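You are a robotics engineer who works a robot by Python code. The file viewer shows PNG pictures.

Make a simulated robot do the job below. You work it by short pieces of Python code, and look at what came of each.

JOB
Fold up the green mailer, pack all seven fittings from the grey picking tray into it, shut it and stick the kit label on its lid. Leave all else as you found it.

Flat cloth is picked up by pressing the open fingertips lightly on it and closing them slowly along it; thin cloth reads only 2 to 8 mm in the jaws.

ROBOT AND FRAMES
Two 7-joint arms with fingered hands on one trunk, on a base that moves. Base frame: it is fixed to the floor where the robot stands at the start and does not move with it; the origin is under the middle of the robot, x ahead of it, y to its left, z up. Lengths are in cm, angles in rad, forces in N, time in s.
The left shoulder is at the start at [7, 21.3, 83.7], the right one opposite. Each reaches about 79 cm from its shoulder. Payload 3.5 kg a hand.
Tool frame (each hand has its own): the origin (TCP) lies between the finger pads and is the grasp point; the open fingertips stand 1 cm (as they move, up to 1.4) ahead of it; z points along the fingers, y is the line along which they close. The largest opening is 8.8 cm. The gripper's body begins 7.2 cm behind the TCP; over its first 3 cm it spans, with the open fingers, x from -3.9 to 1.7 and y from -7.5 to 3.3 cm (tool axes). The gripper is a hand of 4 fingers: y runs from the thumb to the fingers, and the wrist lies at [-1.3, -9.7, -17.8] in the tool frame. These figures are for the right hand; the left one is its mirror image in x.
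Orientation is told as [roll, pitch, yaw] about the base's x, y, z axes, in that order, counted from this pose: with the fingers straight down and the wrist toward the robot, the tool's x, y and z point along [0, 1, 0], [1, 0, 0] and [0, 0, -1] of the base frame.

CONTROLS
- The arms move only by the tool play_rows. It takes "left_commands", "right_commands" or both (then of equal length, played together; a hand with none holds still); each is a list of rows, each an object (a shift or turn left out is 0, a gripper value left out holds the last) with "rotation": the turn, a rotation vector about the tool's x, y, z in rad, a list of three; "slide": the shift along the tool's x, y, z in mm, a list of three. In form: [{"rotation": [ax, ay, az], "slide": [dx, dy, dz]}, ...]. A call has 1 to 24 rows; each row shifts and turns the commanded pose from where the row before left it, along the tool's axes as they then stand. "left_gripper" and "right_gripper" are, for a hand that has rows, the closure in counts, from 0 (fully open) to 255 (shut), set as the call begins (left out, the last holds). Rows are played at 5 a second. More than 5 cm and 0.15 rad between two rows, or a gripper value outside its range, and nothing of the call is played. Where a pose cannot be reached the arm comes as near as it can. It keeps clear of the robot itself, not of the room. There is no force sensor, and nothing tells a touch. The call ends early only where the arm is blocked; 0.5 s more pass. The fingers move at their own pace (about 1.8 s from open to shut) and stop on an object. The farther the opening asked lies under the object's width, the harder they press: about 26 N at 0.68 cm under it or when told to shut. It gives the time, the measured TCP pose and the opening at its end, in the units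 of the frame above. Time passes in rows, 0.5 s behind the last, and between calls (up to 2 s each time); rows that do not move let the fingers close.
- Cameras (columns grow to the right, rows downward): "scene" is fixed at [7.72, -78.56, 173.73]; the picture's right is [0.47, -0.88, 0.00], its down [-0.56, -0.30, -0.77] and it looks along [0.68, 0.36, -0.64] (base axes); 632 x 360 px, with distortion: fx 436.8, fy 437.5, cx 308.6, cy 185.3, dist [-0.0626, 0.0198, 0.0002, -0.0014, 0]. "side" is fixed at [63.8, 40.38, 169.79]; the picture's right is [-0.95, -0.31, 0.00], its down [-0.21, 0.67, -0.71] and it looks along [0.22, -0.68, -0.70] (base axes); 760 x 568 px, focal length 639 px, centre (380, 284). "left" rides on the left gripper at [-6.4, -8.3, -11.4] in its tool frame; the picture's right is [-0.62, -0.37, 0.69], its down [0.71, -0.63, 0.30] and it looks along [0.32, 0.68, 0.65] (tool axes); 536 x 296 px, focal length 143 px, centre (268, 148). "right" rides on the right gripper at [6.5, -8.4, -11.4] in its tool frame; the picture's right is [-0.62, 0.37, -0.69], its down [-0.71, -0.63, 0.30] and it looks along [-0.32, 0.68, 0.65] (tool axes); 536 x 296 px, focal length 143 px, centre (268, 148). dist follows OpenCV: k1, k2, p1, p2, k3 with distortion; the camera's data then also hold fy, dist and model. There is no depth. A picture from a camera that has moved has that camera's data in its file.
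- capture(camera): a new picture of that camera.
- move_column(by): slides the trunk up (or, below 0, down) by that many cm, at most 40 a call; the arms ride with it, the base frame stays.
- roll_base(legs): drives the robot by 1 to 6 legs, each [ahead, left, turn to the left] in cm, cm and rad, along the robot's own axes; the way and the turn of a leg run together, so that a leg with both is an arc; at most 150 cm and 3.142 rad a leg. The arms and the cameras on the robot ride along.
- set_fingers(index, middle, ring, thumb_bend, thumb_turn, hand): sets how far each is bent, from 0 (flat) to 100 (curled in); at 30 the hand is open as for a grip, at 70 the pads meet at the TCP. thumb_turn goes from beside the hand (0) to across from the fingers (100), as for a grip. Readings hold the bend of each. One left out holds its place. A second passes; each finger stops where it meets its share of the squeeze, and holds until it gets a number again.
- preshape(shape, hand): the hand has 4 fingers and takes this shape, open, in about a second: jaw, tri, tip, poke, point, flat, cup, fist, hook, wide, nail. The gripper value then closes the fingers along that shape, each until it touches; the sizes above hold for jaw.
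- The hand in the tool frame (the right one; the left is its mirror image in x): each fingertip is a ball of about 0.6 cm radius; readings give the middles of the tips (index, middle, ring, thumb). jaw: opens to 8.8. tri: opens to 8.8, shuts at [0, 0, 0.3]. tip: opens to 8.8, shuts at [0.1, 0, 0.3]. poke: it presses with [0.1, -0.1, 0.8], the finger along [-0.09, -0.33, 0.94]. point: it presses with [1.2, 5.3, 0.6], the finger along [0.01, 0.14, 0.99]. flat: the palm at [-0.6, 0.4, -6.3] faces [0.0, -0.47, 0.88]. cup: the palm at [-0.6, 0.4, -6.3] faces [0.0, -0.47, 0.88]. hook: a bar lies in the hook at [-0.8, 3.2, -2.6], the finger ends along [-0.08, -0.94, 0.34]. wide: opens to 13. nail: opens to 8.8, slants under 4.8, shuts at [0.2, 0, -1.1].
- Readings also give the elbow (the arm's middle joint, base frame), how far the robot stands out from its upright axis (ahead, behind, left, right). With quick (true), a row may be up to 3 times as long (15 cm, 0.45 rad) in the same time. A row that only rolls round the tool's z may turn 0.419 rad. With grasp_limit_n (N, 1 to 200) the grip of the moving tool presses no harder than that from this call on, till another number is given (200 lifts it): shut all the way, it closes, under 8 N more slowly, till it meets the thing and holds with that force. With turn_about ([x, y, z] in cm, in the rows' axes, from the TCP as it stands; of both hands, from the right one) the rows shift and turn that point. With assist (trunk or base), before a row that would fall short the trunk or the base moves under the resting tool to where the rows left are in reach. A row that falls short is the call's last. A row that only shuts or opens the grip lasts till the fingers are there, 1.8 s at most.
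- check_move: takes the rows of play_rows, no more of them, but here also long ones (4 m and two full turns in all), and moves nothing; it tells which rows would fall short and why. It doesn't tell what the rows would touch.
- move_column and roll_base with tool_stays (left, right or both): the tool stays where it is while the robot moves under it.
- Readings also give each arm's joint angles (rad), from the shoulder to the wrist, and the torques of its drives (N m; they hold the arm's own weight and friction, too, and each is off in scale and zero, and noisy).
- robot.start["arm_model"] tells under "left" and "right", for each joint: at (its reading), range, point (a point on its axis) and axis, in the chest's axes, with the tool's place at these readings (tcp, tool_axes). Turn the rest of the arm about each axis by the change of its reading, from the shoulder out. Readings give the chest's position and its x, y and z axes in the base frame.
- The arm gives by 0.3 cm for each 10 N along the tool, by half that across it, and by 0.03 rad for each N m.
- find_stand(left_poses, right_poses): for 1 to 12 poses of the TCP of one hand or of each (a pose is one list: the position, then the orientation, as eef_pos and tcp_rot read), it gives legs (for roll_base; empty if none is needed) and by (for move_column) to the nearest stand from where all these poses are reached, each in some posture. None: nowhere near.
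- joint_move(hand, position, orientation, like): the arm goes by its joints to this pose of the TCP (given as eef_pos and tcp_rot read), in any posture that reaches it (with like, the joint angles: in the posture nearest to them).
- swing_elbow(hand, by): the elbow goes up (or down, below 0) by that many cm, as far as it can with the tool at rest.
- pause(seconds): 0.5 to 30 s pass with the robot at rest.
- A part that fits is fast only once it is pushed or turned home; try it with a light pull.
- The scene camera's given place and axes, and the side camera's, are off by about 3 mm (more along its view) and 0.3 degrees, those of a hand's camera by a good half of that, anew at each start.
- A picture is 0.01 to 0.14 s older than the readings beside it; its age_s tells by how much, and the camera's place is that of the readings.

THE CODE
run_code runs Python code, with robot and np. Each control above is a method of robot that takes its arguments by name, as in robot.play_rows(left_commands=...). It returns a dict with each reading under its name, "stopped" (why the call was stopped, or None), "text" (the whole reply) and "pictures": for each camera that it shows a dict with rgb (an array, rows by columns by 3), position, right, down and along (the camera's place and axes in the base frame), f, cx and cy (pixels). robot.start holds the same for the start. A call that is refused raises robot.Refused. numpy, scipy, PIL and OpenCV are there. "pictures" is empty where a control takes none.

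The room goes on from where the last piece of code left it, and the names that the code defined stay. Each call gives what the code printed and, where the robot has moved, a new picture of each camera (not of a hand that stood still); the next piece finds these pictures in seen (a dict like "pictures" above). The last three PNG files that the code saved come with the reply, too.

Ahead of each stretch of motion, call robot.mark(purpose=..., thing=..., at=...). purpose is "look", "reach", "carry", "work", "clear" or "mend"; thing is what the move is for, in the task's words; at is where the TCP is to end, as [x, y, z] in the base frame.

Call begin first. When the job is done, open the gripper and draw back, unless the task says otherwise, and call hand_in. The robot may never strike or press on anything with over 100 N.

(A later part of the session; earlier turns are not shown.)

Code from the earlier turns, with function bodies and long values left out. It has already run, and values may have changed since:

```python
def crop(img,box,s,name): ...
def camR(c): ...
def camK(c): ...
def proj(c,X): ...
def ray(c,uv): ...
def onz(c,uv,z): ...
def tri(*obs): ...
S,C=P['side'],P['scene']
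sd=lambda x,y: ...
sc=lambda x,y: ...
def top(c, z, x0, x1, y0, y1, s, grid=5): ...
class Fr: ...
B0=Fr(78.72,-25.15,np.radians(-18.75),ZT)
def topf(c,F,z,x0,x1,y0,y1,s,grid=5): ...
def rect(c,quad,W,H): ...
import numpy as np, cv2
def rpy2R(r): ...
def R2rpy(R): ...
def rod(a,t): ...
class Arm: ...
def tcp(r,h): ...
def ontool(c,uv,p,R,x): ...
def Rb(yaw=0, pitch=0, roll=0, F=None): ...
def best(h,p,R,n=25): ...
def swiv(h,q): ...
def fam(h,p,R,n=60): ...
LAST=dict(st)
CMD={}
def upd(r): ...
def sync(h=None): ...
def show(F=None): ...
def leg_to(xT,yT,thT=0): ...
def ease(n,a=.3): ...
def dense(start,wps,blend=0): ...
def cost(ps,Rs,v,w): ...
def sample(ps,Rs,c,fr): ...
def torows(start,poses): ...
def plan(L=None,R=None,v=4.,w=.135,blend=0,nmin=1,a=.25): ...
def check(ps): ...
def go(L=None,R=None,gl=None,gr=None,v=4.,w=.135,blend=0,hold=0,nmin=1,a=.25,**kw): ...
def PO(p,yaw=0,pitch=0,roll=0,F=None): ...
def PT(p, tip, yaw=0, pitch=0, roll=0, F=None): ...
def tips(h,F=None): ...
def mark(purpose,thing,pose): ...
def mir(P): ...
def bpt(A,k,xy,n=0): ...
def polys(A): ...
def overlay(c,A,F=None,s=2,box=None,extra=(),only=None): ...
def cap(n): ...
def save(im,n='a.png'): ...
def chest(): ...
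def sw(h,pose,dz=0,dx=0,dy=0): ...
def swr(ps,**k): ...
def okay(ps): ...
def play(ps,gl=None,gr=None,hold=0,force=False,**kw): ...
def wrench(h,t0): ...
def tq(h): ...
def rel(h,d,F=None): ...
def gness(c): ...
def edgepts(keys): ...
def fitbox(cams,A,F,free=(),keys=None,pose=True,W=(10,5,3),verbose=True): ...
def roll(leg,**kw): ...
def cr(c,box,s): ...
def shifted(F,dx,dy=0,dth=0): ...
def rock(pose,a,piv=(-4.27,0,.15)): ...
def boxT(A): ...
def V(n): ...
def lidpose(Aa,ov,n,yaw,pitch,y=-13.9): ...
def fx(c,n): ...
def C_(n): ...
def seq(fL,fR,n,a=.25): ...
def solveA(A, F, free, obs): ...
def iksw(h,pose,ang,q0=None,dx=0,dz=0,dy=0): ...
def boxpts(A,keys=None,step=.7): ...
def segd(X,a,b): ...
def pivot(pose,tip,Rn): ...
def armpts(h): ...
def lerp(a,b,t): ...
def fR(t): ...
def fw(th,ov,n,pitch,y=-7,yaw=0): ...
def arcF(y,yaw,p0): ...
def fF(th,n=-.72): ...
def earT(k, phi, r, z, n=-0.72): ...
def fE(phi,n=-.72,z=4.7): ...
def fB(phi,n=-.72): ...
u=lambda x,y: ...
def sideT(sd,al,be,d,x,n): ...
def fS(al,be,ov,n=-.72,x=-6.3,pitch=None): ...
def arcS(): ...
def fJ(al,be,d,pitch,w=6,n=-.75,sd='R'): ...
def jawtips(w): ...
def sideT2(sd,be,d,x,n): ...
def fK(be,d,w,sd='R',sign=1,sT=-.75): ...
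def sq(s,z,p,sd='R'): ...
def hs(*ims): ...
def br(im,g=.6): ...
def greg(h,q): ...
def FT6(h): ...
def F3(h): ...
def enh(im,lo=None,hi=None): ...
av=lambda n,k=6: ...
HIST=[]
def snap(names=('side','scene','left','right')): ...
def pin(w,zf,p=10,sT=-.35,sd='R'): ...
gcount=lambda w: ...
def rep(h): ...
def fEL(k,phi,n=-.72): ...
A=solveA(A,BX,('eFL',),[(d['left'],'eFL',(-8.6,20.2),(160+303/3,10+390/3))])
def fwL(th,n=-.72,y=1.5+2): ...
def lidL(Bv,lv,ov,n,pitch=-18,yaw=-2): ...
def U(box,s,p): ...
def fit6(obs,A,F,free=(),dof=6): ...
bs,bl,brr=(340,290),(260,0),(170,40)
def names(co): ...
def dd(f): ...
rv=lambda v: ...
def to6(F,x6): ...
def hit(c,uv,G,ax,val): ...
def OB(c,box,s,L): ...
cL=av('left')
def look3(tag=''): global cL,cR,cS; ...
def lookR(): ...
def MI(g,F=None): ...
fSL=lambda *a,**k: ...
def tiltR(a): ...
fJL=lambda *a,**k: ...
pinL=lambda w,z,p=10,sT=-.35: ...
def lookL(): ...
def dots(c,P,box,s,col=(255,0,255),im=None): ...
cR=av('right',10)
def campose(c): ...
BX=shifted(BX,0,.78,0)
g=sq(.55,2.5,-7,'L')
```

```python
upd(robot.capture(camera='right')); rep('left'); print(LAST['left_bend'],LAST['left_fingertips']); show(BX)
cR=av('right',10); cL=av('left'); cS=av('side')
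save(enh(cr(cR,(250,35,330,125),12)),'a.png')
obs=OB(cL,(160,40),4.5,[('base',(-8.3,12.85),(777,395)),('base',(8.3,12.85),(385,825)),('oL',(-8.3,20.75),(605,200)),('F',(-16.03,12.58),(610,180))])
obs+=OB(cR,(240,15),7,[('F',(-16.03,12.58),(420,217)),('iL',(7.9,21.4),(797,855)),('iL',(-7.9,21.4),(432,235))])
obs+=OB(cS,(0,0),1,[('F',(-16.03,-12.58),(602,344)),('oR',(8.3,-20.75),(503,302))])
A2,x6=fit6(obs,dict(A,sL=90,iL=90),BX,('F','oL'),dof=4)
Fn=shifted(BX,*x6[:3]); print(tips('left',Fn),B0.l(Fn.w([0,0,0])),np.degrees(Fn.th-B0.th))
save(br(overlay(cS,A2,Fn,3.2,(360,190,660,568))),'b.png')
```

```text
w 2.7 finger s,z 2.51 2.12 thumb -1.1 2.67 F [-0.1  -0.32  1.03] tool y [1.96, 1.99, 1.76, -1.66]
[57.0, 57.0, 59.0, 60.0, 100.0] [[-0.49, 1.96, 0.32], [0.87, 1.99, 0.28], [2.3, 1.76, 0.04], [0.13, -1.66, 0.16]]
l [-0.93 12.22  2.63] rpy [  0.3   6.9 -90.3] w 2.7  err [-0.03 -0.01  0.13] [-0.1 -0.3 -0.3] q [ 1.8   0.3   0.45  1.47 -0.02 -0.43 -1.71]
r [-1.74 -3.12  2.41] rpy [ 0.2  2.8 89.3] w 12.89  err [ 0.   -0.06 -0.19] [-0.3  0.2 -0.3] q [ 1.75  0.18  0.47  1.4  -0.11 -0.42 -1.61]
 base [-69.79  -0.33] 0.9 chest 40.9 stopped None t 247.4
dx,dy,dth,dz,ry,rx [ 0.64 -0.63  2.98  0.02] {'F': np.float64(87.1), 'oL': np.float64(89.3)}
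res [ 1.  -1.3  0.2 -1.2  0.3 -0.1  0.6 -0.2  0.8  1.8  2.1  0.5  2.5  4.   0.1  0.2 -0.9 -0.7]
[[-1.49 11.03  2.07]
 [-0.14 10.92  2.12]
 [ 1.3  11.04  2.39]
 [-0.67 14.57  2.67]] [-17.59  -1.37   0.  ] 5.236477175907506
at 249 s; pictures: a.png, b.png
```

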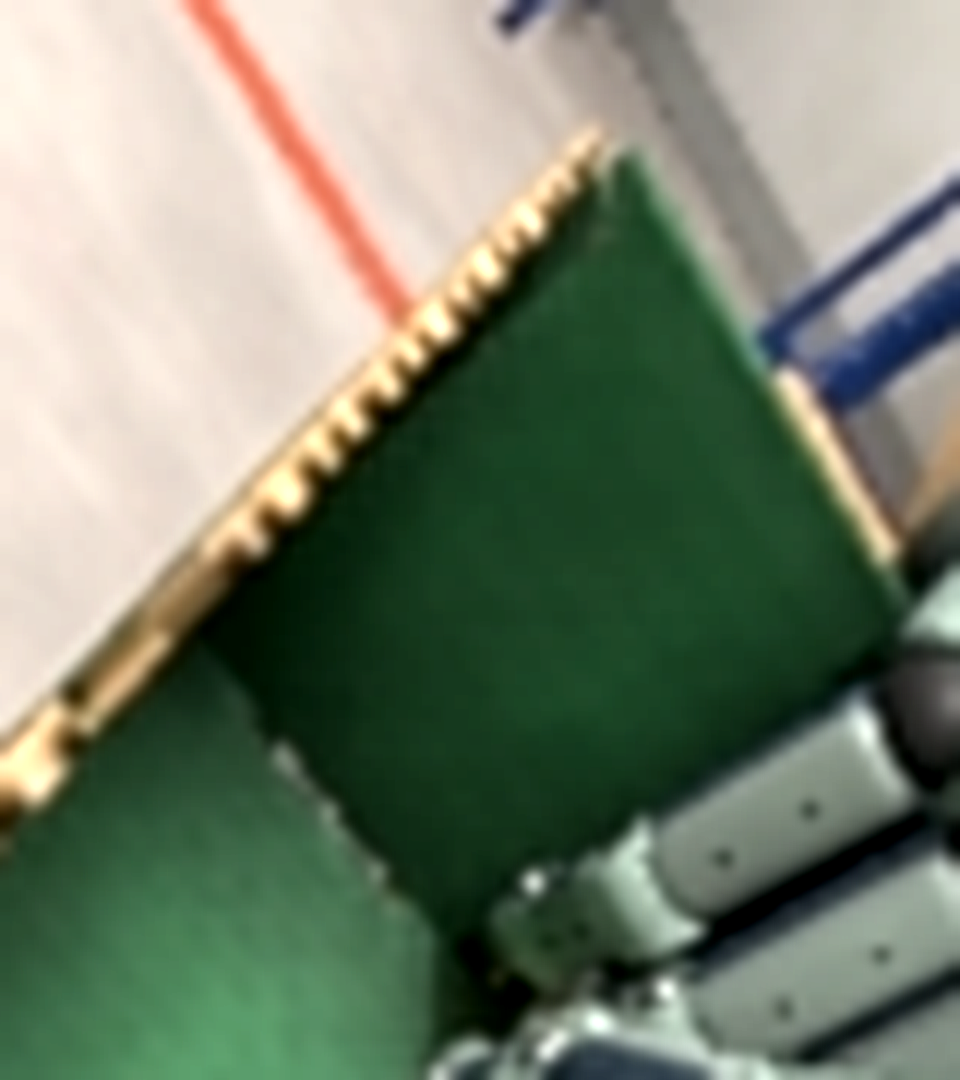

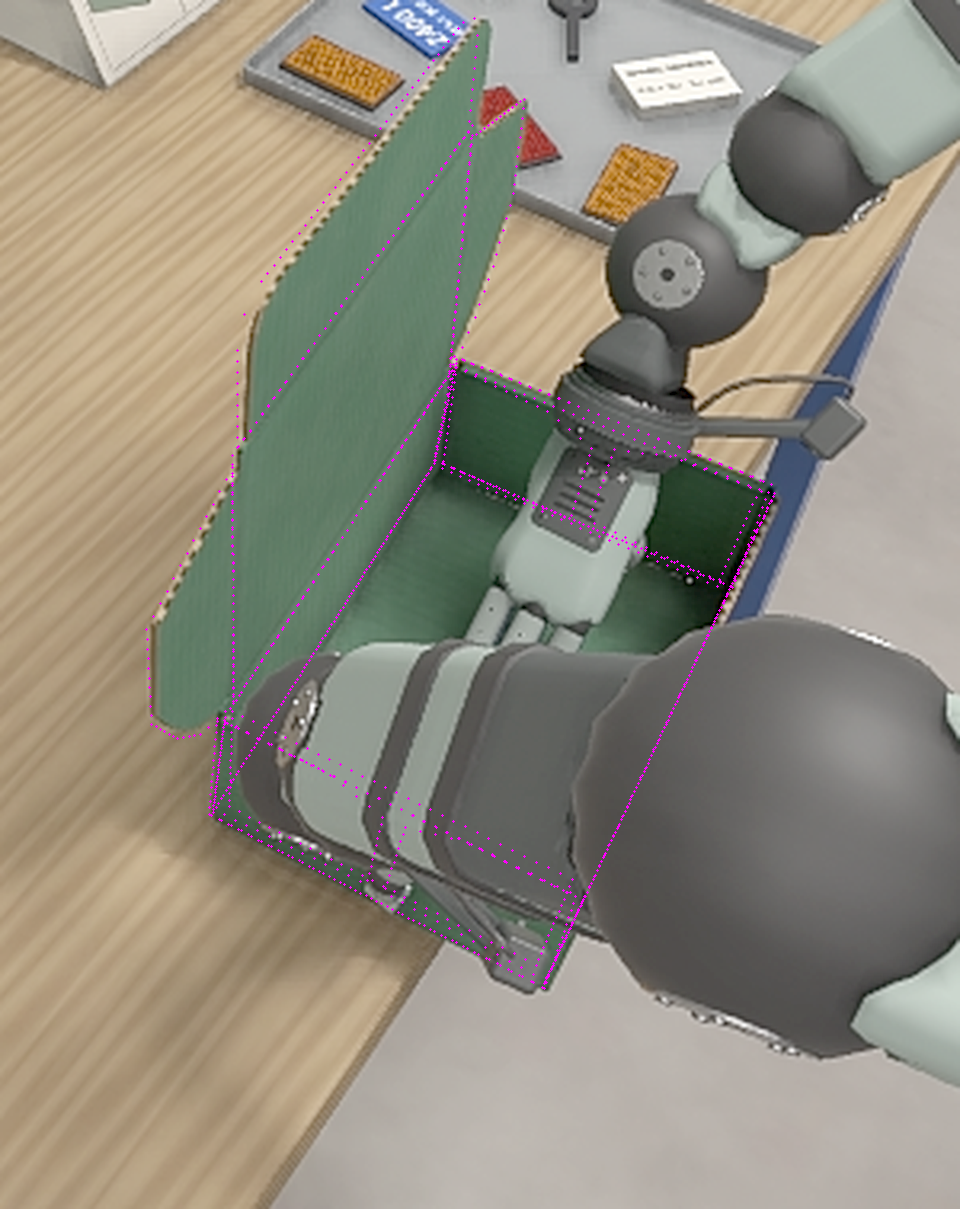

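```python
BX=Fn
g=sq(.35,3.3,0,'L')
mark('clear','green mailer: left inner wall',g)
r=go(L=[CMD['left']],gl=gcount(3.2),nmin=2)
rep('left'); look3()
save(enh(cr(cR,(250,35,330,125),12)),'a.png'); save(br(cr(cL,(160,40,400,280),4.5)),'b.png')
```

```text
w 3.14 finger s,z 2.06 2.05 thumb -2.39 2.6 F [0.26 0.22 0.48] tool y [2.23, 2.2, 2.25, -2.24]
at 251 s; pictures: scene, left, side, a.png, b.png
```

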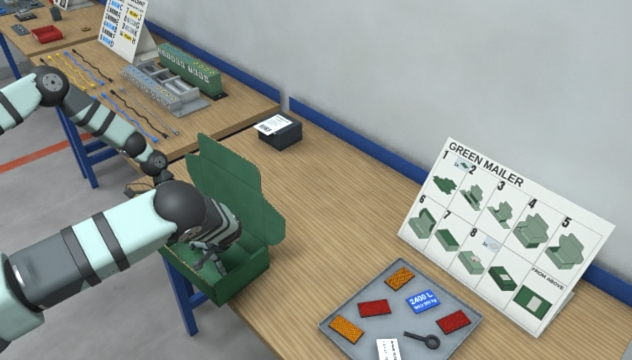

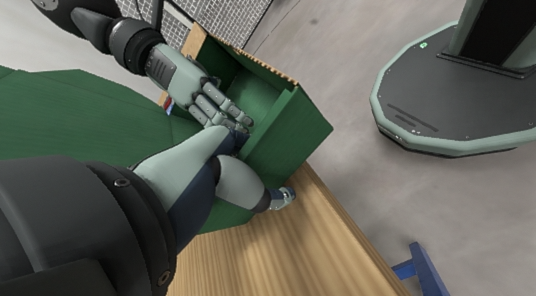

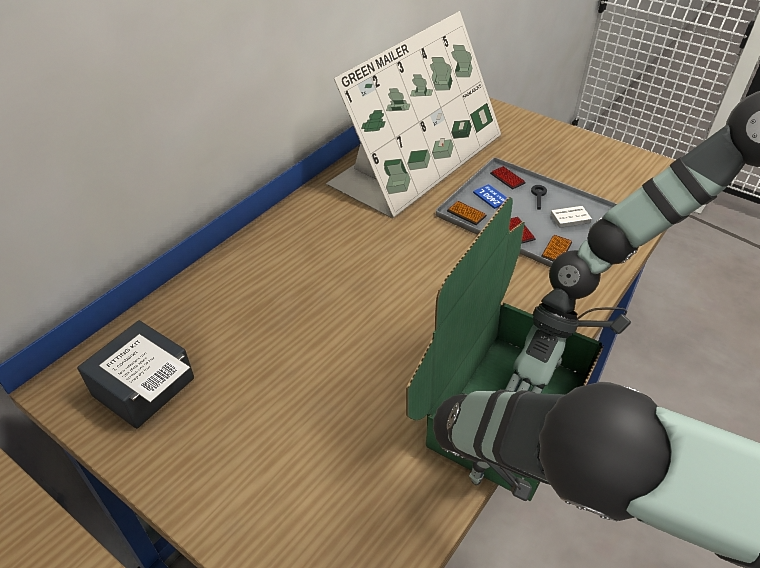

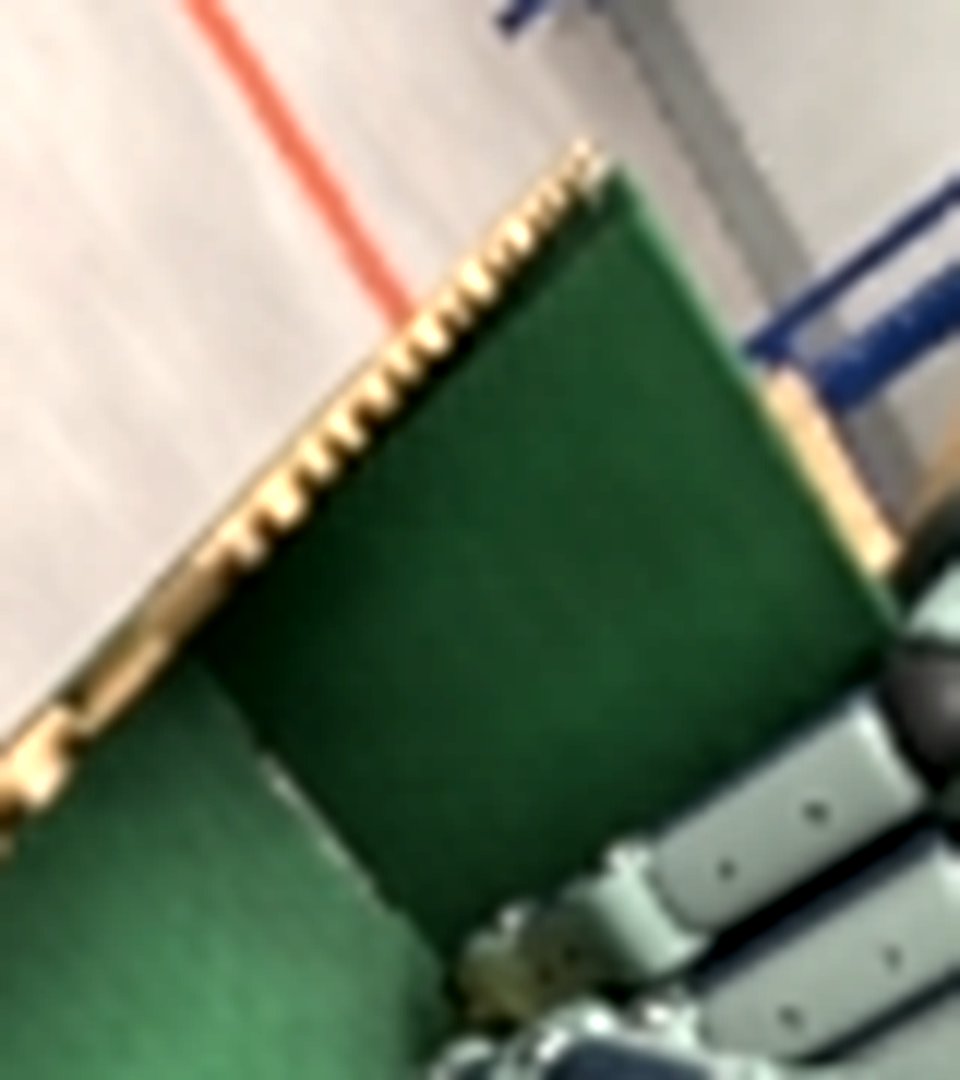

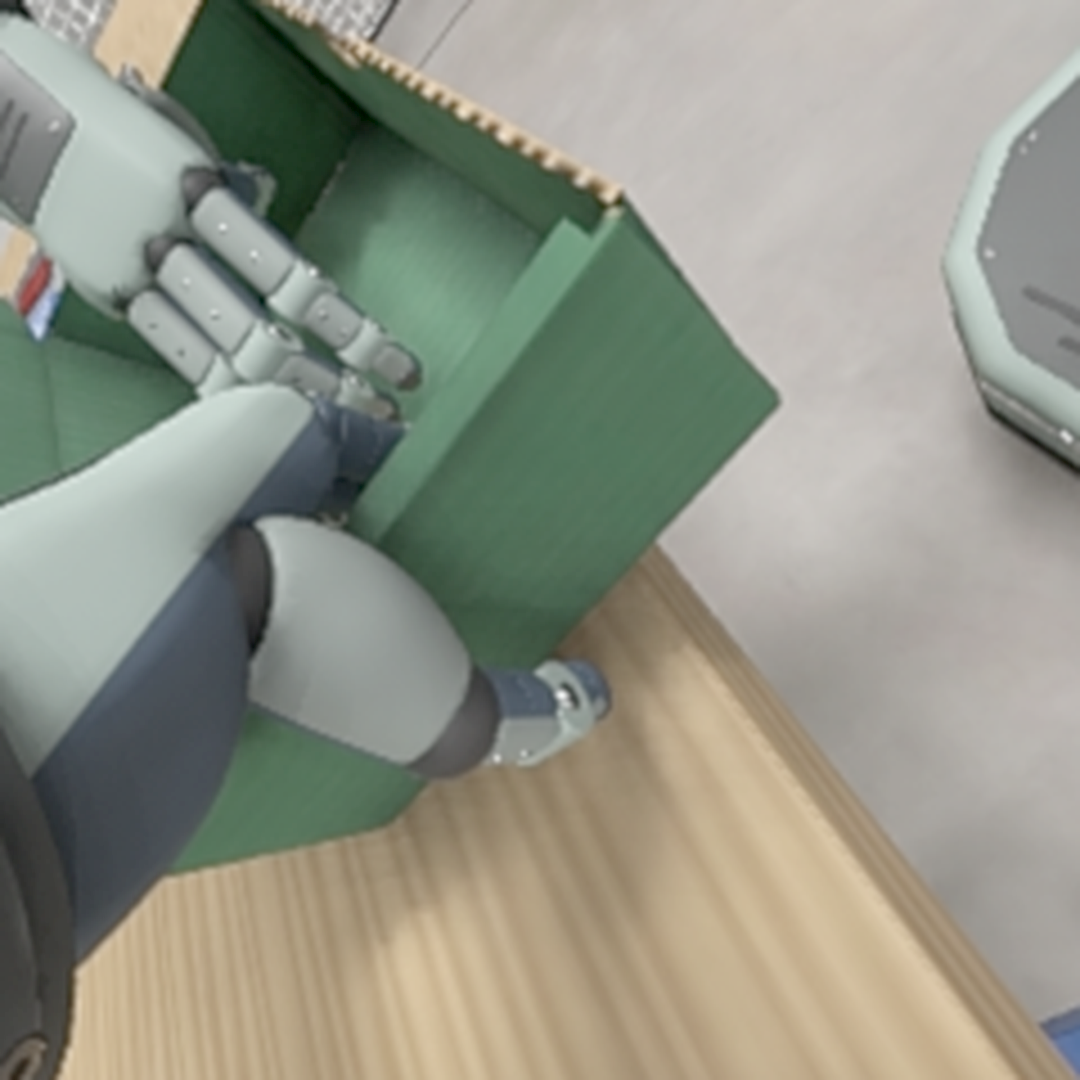

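```python
S0_=fx(S,'side'); C0_=fx(C,'scene'); cC=av('scene',10)
a=topf(S0_,B0,.7,-17,22,-67,-30,28); b=topf(cC,B0,.7,-17,22,-67,-30,28)
save(a,'a.png'); save(b,'b.png')
save(hs(cr(S0_,(425,150,630,280),6)),'c.png')
```

```text
at 251 s; pictures: a.png, b.png, c.png
```

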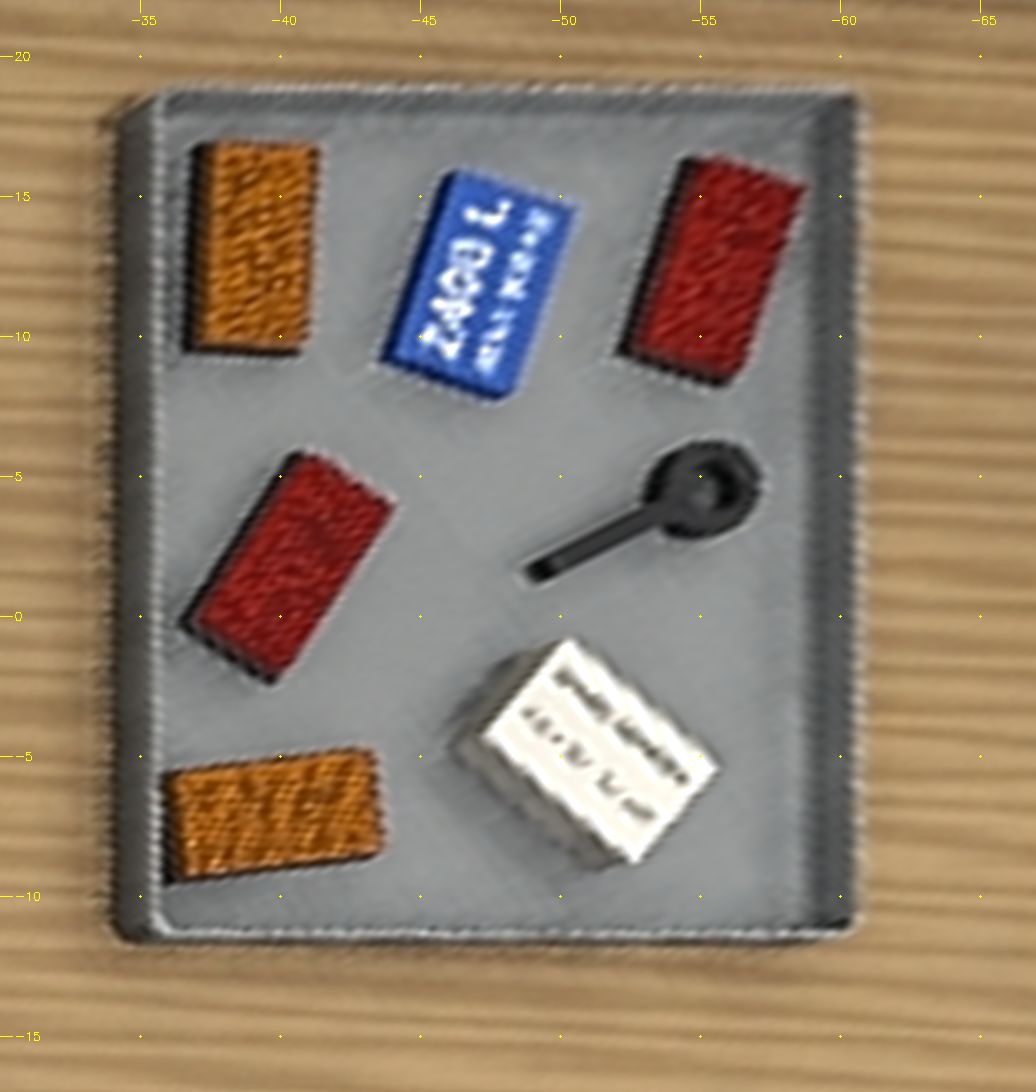

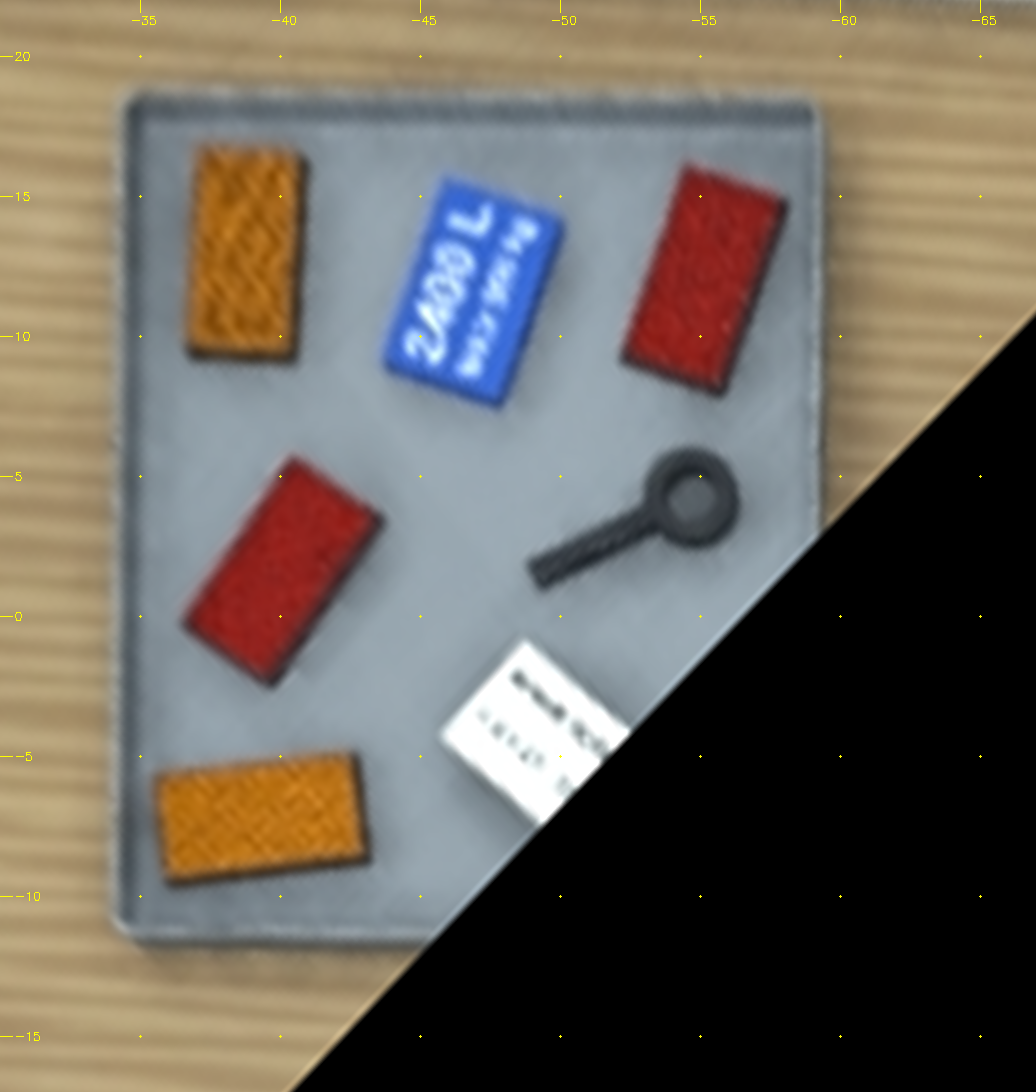

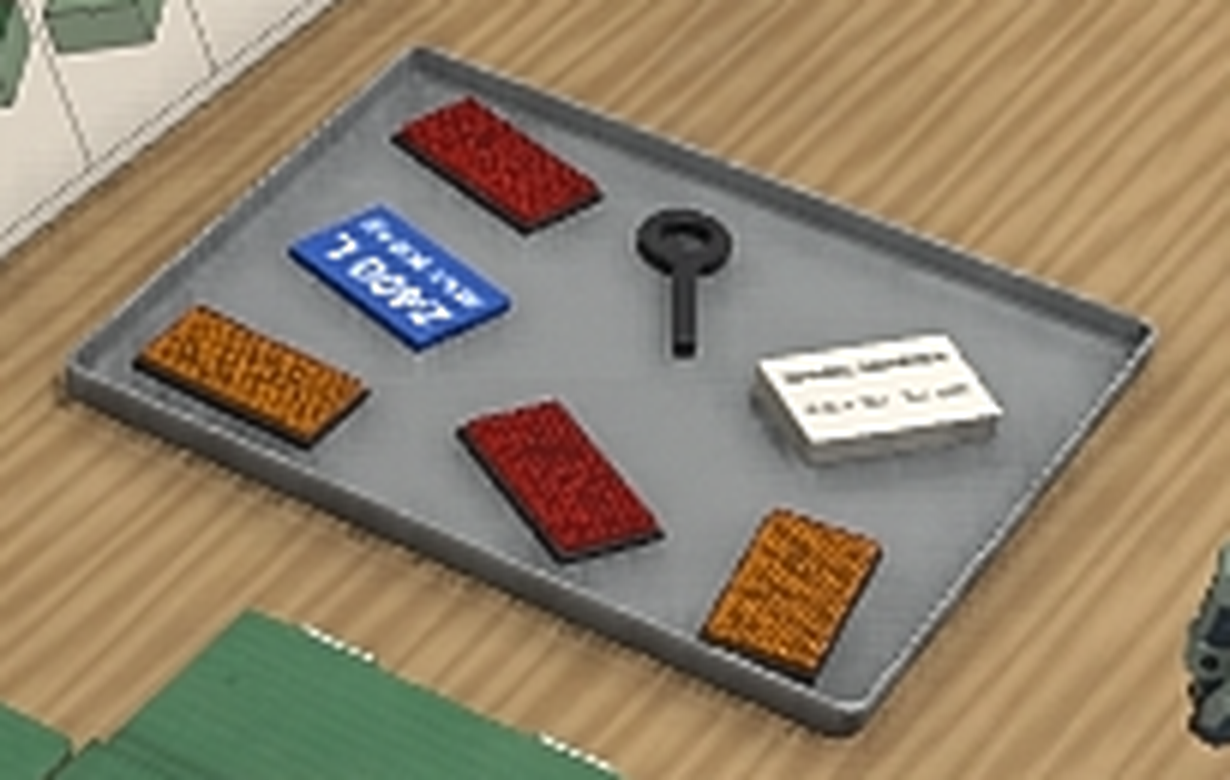

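```python
def tv(p): return B0.w([22-p[1]/28,-30-p[0]/28,.7])
def tri2(pa,pb):
    M=np.zeros((3,3)); v_=np.zeros(3)
    for c,p in((S0_,pa),(cC,pb)):
        o_=np.array(c['position'],float); d_=tv(p)-o_; d_/=np.linalg.norm(d_); Q=np.eye(3)-np.outer(d_,d_); M+=Q; v_+=Q@o_
    return B0.l(np.linalg.solve(M,v_))
IT={}
raw={'orange far':([(203,143),(320,147),(308,345),(197,340)],[(199,146),(302,149),(293,353),(188,347)]),
'blue':([(455,170),(578,207),(510,390),(392,352)],[(446,178),(563,217),(500,402),(385,362)]),
'red far':([(697,155),(806,187),(738,375),(632,340)],[(686,165),(785,200),(720,388),(623,352)]),
'red near':([(305,453),(396,505),(281,672),(192,617)],[(293,456),(381,515),(268,681),(185,619)]),
'orange near':([(372,750),(385,853),(180,877),(170,773)],[(354,753),(366,857),(166,880),(156,774)])}
for k,(pa,pb) in raw.items():
    P=np.array([tri2(u_,v_) for u_,v_ in zip(pa,pb)]); c_=P.mean(0); L=(P[0]+P[1]-P[2]-P[3])/2; W=(P[0]+P[3]-P[1]-P[2])/2
    IT[k]=dict(c=c_,ang=np.degrees(np.arctan2(L[1],L[0])),L=np.linalg.norm(L[:2]),W=np.linalg.norm(W[:2])); print(k,c_.round(2),{q:round(IT[k][q],2) for q in('ang','L','W')})
p1,p4=tri2((568,640),(525,641)),tri2((483,735),(442,735)); print('packet',p1,p4)
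zz=(p1[2]+p4[2])/2
def onS(p,z): o_=B0.l(np.array(S0_['position'],float)); d_=B0.l(tv(p))-o_; return o_+d_*(z-o_[2])/d_[2]
P=np.array([onS(p,zz) for p in[(568,640),(483,735),(635,862),(720,767)]]); L=(P[0]+P[1]-P[2]-P[3])/2; W=(P[0]+P[3]-P[1]-P[2])/2
IT['packet']=dict(c=P.mean(0),ang=np.degrees(np.arctan2(L[1],L[0])),L=np.linalg.norm(L),W=np.linalg.norm(W)); print(IT['packet'])
print('ring',tri2((704,487),(691,498)),'end',tri2((535,568),(535,576)))
print('rim',tri2((163,92),(128,92)),tri2((858,93),(818,103)),tri2((163,928),(118,928)))
print('floor corners',tri2((812,120),(812,125)))
print(B0.l(np.array(S0_['position'],float)),B0.l(np.array(cC['position'],float)))
```

```text
orange far [ 13.06 -38.84   0.93] {'ang': np.float64(-2.94), 'L': np.float64(7.13), 'W': np.float64(3.8)}
blue [ 11.73 -46.94   0.86] {'ang': np.float64(-19.04), 'L': np.float64(6.86), 'W': np.float64(4.4)}
red far [ 12.2  -55.16   0.94] {'ang': np.float64(-19.1), 'L': np.float64(7.01), 'W': np.float64(3.78)}
red near [  1.71 -40.14   0.93] {'ang': np.float64(-34.14), 'L': np.float64(7.06), 'W': np.float64(3.69)}
orange near [ -7.24 -39.43   1.05] {'ang': np.float64(-83.8), 'L': np.float64(7.15), 'W': np.float64(3.73)}
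packet [ -1.34 -49.01   1.64] [ -4.66 -46.07   1.61]
{'c': array([ -5.16, -50.27,   1.62]), 'ang': np.float64(50.120355543039544), 'L': np.float64(6.995542851397663), 'W': np.float64(4.502174716777577)}
ring [  4.3  -54.72   0.91] end [  1.6  -49.09   0.65]
rim [ 18.15 -34.91   1.48] [ 17.93 -59.34   1.5 ] [-11.52 -34.66   1.7 ]
floor corners [ 17.66 -58.99   0.66]
[-35.64  57.36  83.99] [-50.66 -73.4   87.93]
at 251 s; pictures: none, as the robot has not moved
```

```python
def toolray(h,c,uv,x):
    p,R=tcp(LAST,h); o_=R.T@(np.array(c['position'],float)-p); q=np.array(c['position'],float)+ (lambda d_:d_)(np.c_[c['right'],c['down'],c['along']]@np.array([(uv[0]-c['cx'])/c['f'],(uv[1]-c['cy'])/c['f'],1]))
    d_=R.T@(q-p)-o_; return (o_+d_*(x-o_[0])/d_[0]).round(2)
print('R jaw 5.5 thumb IP',toolray('right',cR,U(brr,6,(450,978)),.75),'w3.8',toolray('right',cR,U(brr,6,(467,937)),.75),'w1',toolray('right',cR,U(brr,6,(518,843)),.75))
print('L nail4 thumb IP',toolray('left',cL,U(bl,4.5,(140,945)),-.75),'tip',toolray('left',cL,U(bl,4.5,(100,878)),-.1))
hh=[h for h in HIST if 221<h['t']<222.5][0]['left']
save(br(cr(hh,(200,110,320,240),9)),'a.png')
h2=[h for h in HIST if 228<h['t']<230][0]
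save(br(cr(h2['right'],(300,0,460,60),8)),'b.png')
hs_=[h for h in HIST if 194<h['t']<195][0]['side']
save(hs(br(cr(hs_,(395,320,505,400),7)),br(cr([h for h in HIST if 194<h['t']<195][0]['right'],(380,0,480,80),6))),'c.png')
```

```text
R jaw 5.5 thumb IP [ 0.75 -3.86 -1.45] w3.8 [ 0.75 -3.21 -1.33] w1 [ 0.75 -1.55 -1.34]
L nail4 thumb IP [-0.75 -4.53 -1.86] tip [-0.1  -2.68 -0.96]
at 251 s; pictures: a.png, b.png, c.png
```

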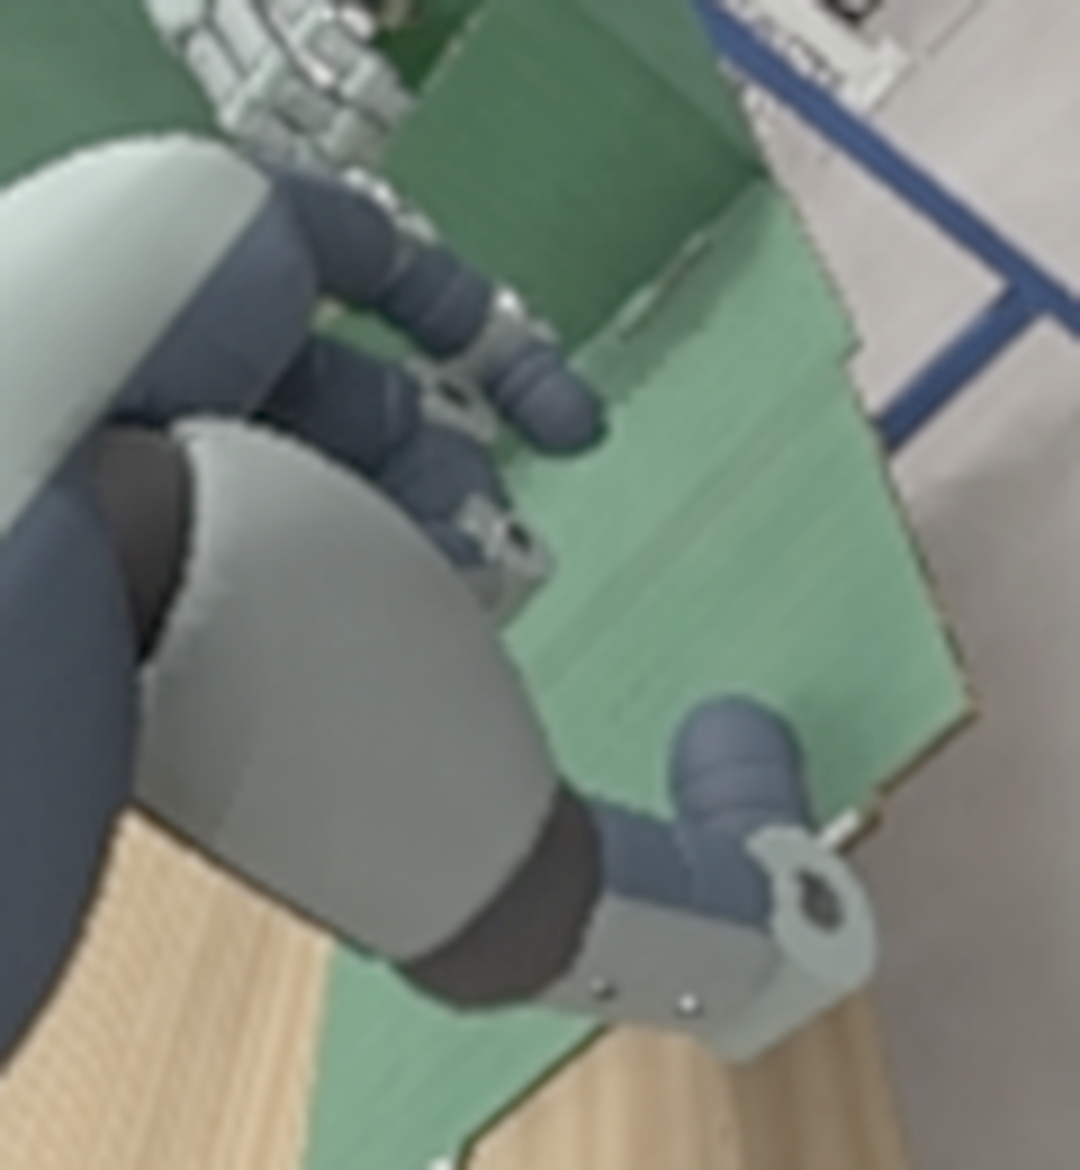

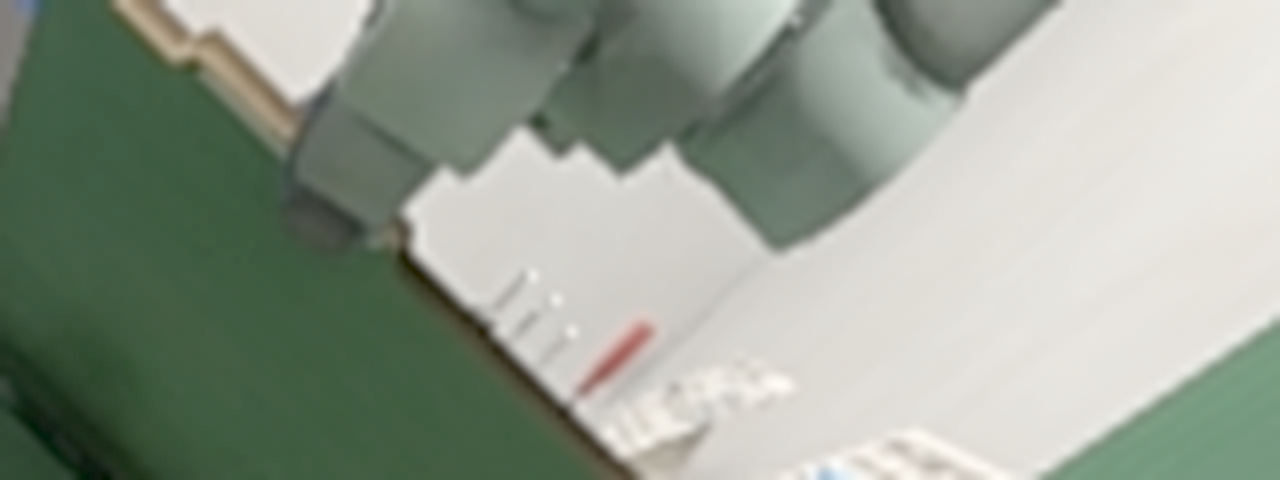

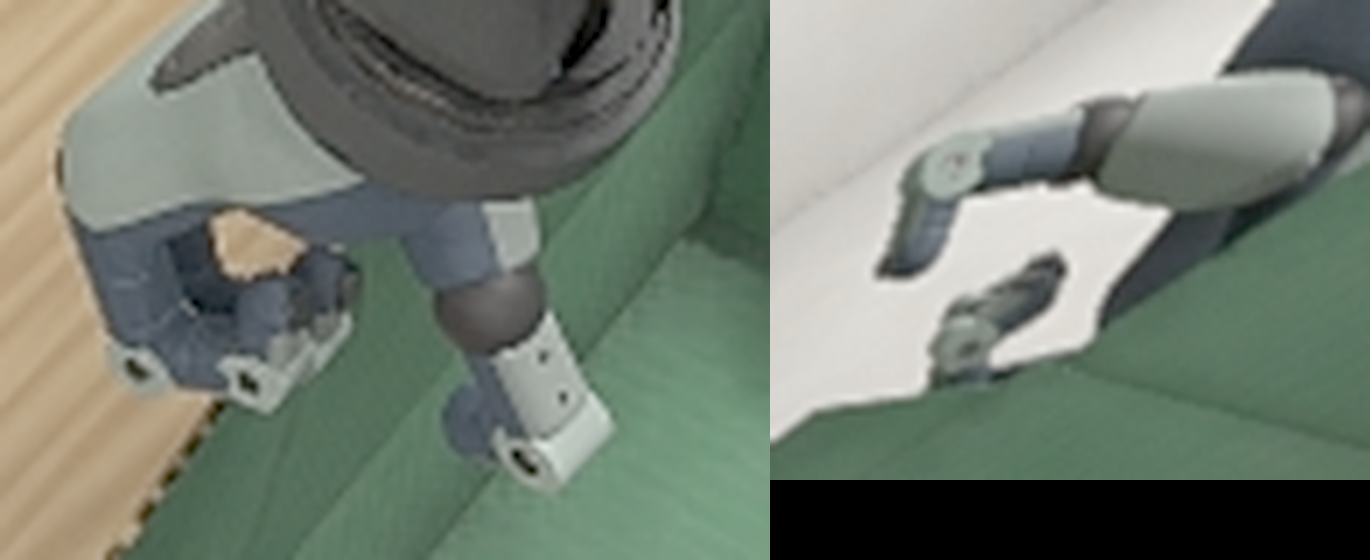

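```python
sync('right')
gR=PO((-21.5,-21,12.5),56,0,0,B0)
Rw=[PO((-2.2,-3.2,10.3),87,0),PO((-3,-9,11.8),80,0),gR]
ps=plan([CMD['left']],Rw,v=4,blend=3); print(len(ps['right']),okay(ps))
for a in ps['right']: print(BX.l(a[0]).round(1),end=' ')
print(leg_to(-46,-20))
```

```text
9 (True, 'every row is in reach')
[-2.5 -2.5  3.7] [-2.3 -2.8  6.8] [-2.4 -4.4 10.2] [-2.9 -8.  11.5] [ -3.5 -11.   11.9] [ -4.2 -13.6  12.1] [ -4.9 -16.2  12.3] [ -5.5 -18.3  12.4] [ -5.7 -19.2  12.5] [23.637108932962725, -19.851006022169063, -0.015249234748936802]
at 251 s; pictures: scene, side
```

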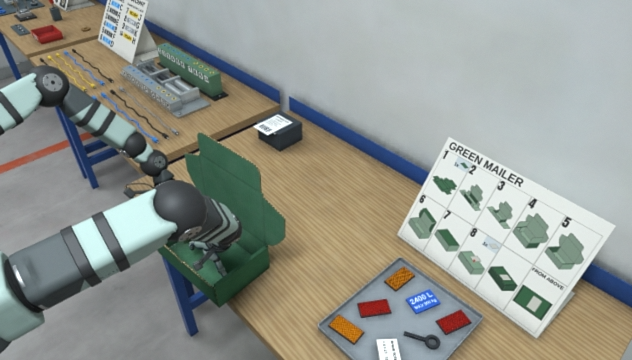

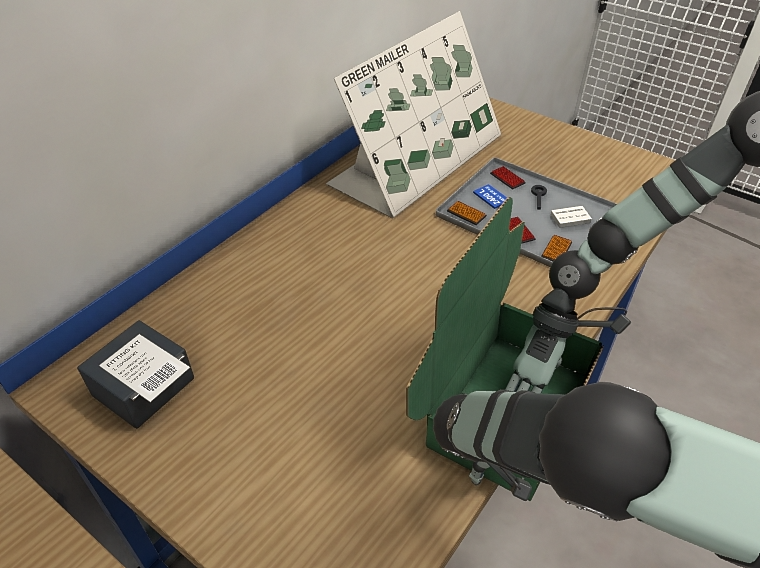

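```python
h=[h for h in HIST if 221<h['t']<222.5][0]
def rayT(c,uv):
    d_=np.c_[c['right'],c['down'],c['along']]@np.array([(uv[0]-c['cx'])/c['f'],(uv[1]-c['cy'])/c['f'],1]); return B0.l(np.array(c['position'],float)),B0.R.T@d_
for nm,pl,pr in[('bottom',(1265,262),(145,178)),('upper',(1130,0),(35,0))]:
    o1,d1=rayT(h['left'],np.array(pl)/2.5); o2,d2=rayT(h['right'],np.array(pr)/2.5)
    for x in(-55,-60,-65,-70): print(nm,x,(o1+d1*(x-o1[0])/d1[0]).round(1),(o2+d2*(x-o2[0])/d2[0]).round(1))
```

```text
bottom -55 [-55.   15.5 -27. ] [-55.    0.4 -28. ]
bottom -60 [-60.   10.2 -35.3] [-60.    2.4 -35.8]
bottom -65 [-65.    4.8 -43.7] [-65.    4.3 -43.6]
bottom -70 [-70.   -0.6 -52. ] [-70.    6.3 -51.4]
upper -55 [-55.   14.   -4.8] [-55.   -0.2 -12.8]
upper -60 [-60.    8.3  -8.2] [-60.    1.7 -18.1]
upper -65 [-65.    2.6 -11.6] [-65.    3.5 -23.3]
upper -70 [-70.   -3.1 -15.1] [-70.    5.3 -28.5]
at 251 s; pictures: none, as the robot has not moved
```

```python
c_=BX.l(CMD['left'][0])
gL=PO((c_[0],12.5,2.75),-90,-5)
ps=plan([gL],Rw,v=4,blend=3); n=len(ps['right'])
ps['left']=[lerp(CMD['left'],gL,min(1,(i+1)/2)) for i in range(n)]
mark('reach','red reflector',gR)
r=play(ps,gl=255,grasp_limit_n=8)
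upd(robot.preshape(shape='tri',hand='right'))
rep('left'); print(LAST['right_fingertips'],LAST['right_grip_width'])
look3(); cC=av('scene',10)
save(br(overlay(cC,dict(A,oL=89,sL=90,iL=90),BX,6,(150,170,290,320))),'a.png'); save(br(cr(cR,(150,0,450,220),4)),'b.png')
```

```text
w 0.1 finger s,z 0.67 2.41 thumb -1.27 2.46 F [-0.   -0.5   2.39] tool y [0.3, 0.49, 0.37, -1.45]
[[0.73, 4.99, 0.23], [-0.73, 5.08, 0.22], [-2.21, -0.61, -4.16], [0.38, -5.14, 0.1]] 8.1
at 261 s; pictures: scene, right, left, side, a.png, b.png
```

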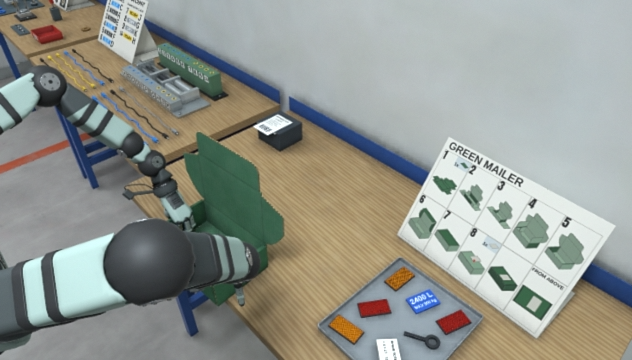

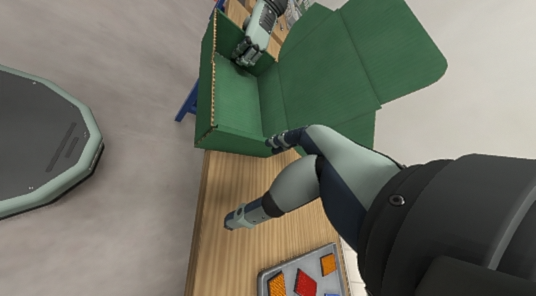

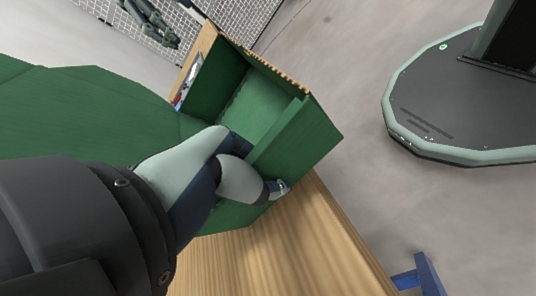

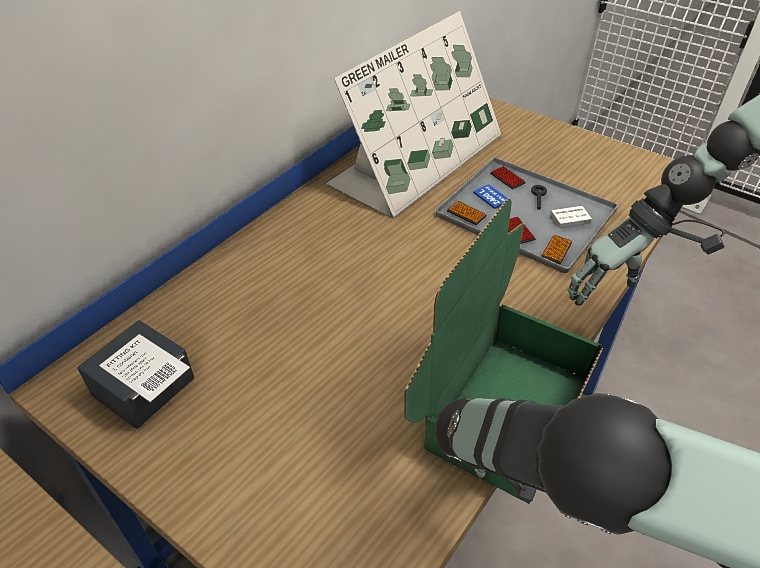

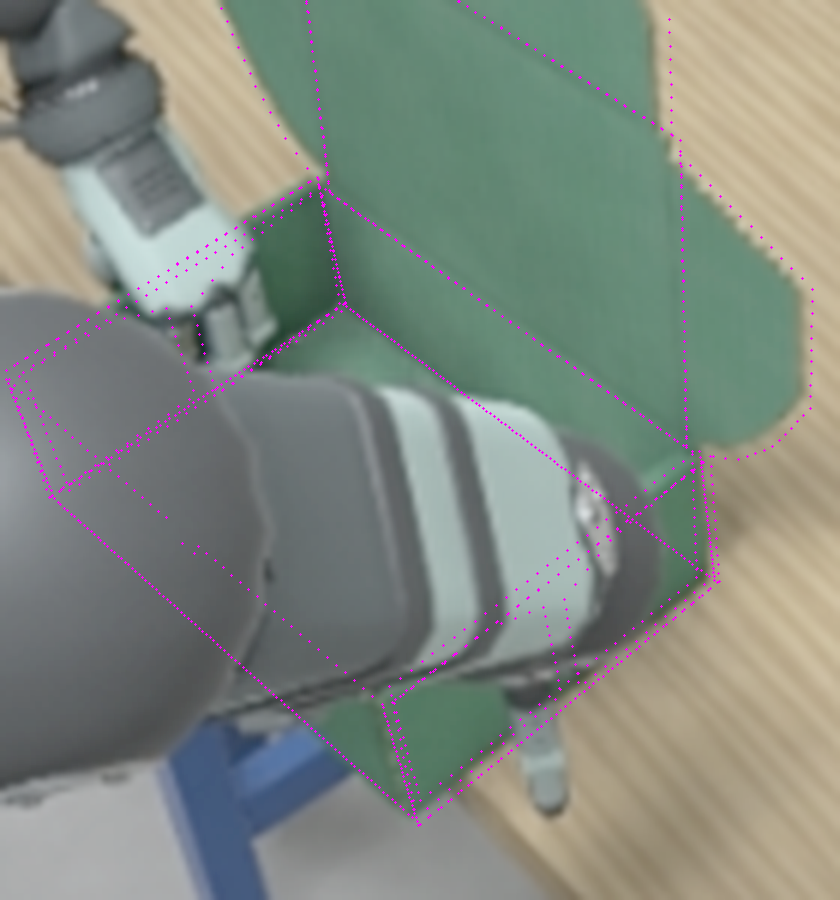

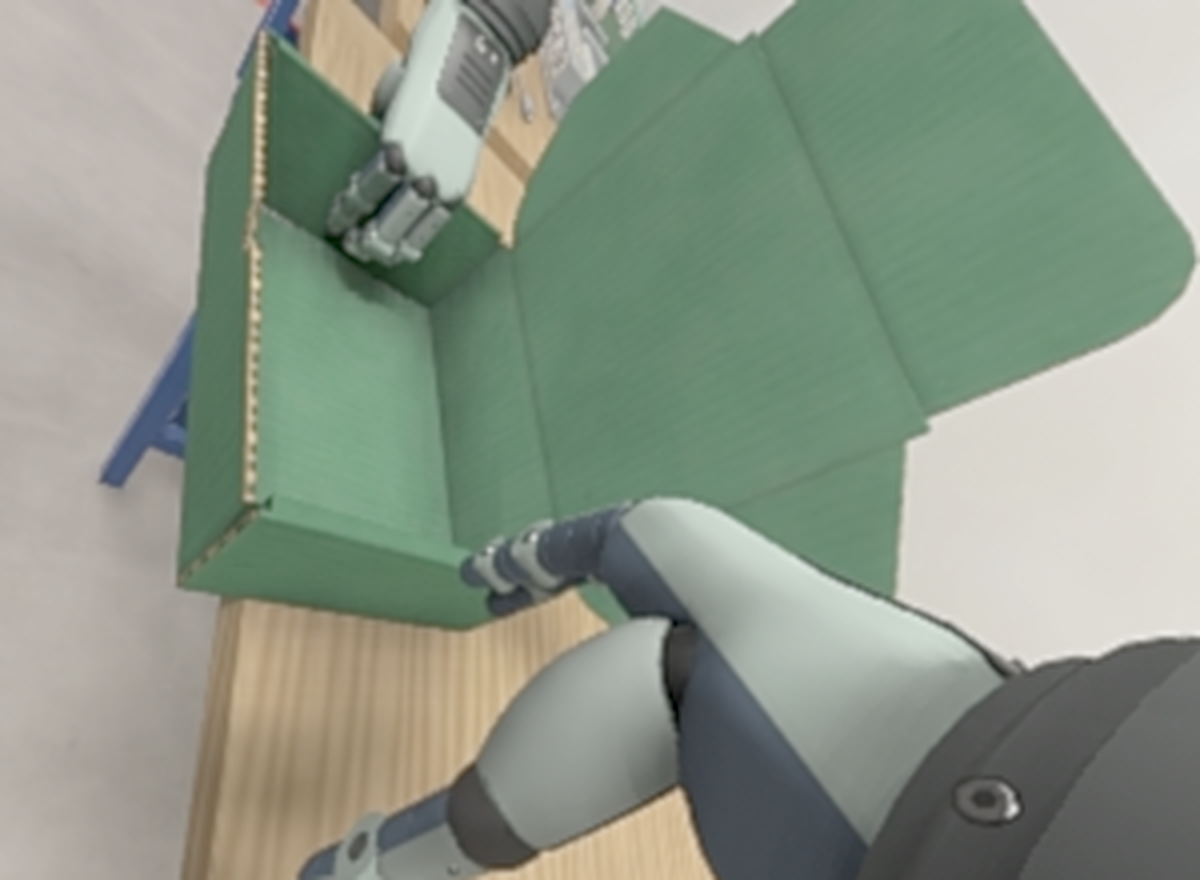

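```python
mark('reach','red reflector',PO((2.3,-40.7,12.5),56,0,0,B0))
r=roll(leg_to(-46,-20),tool_stays='left'); print(r['stopped'])
show(B0); rep('left')
look3(); save(br(overlay(cS,dict(A,oL=89,sL=90,iL=90),BX,3.2,(360,190,660,568))),'a.png')
```

```text
None
l [-19.19  11.34   2.83] rpy [  0.2   4.9 -84.9] w 0.37  err [0.4  0.34 0.08] [-0.1 -0.2 -0.1] q [ 2.3   0.96 -0.36  2.16 -0.13 -0.23 -2.4 ]
r [  2.09 -41.1   12.72] rpy [ 0.1 -0.2 55.2] w 7.97  err [-0.5   0.07  0.22] [ 0.2 -0.1  0.6] q [ 2.24  0.72  0.25  1.92 -0.02 -0.17 -1.44]
 base [-45.19 -19.35] -0.5 chest 40.7 stopped None t 268.5
w 0.37 finger s,z 0.57 2.53 thumb -1.32 2.75 F [0.02 0.55 3.51] tool y [0.4, 0.62, 0.53, -1.28]
at 273 s; pictures: scene, right, left, side, a.png
```

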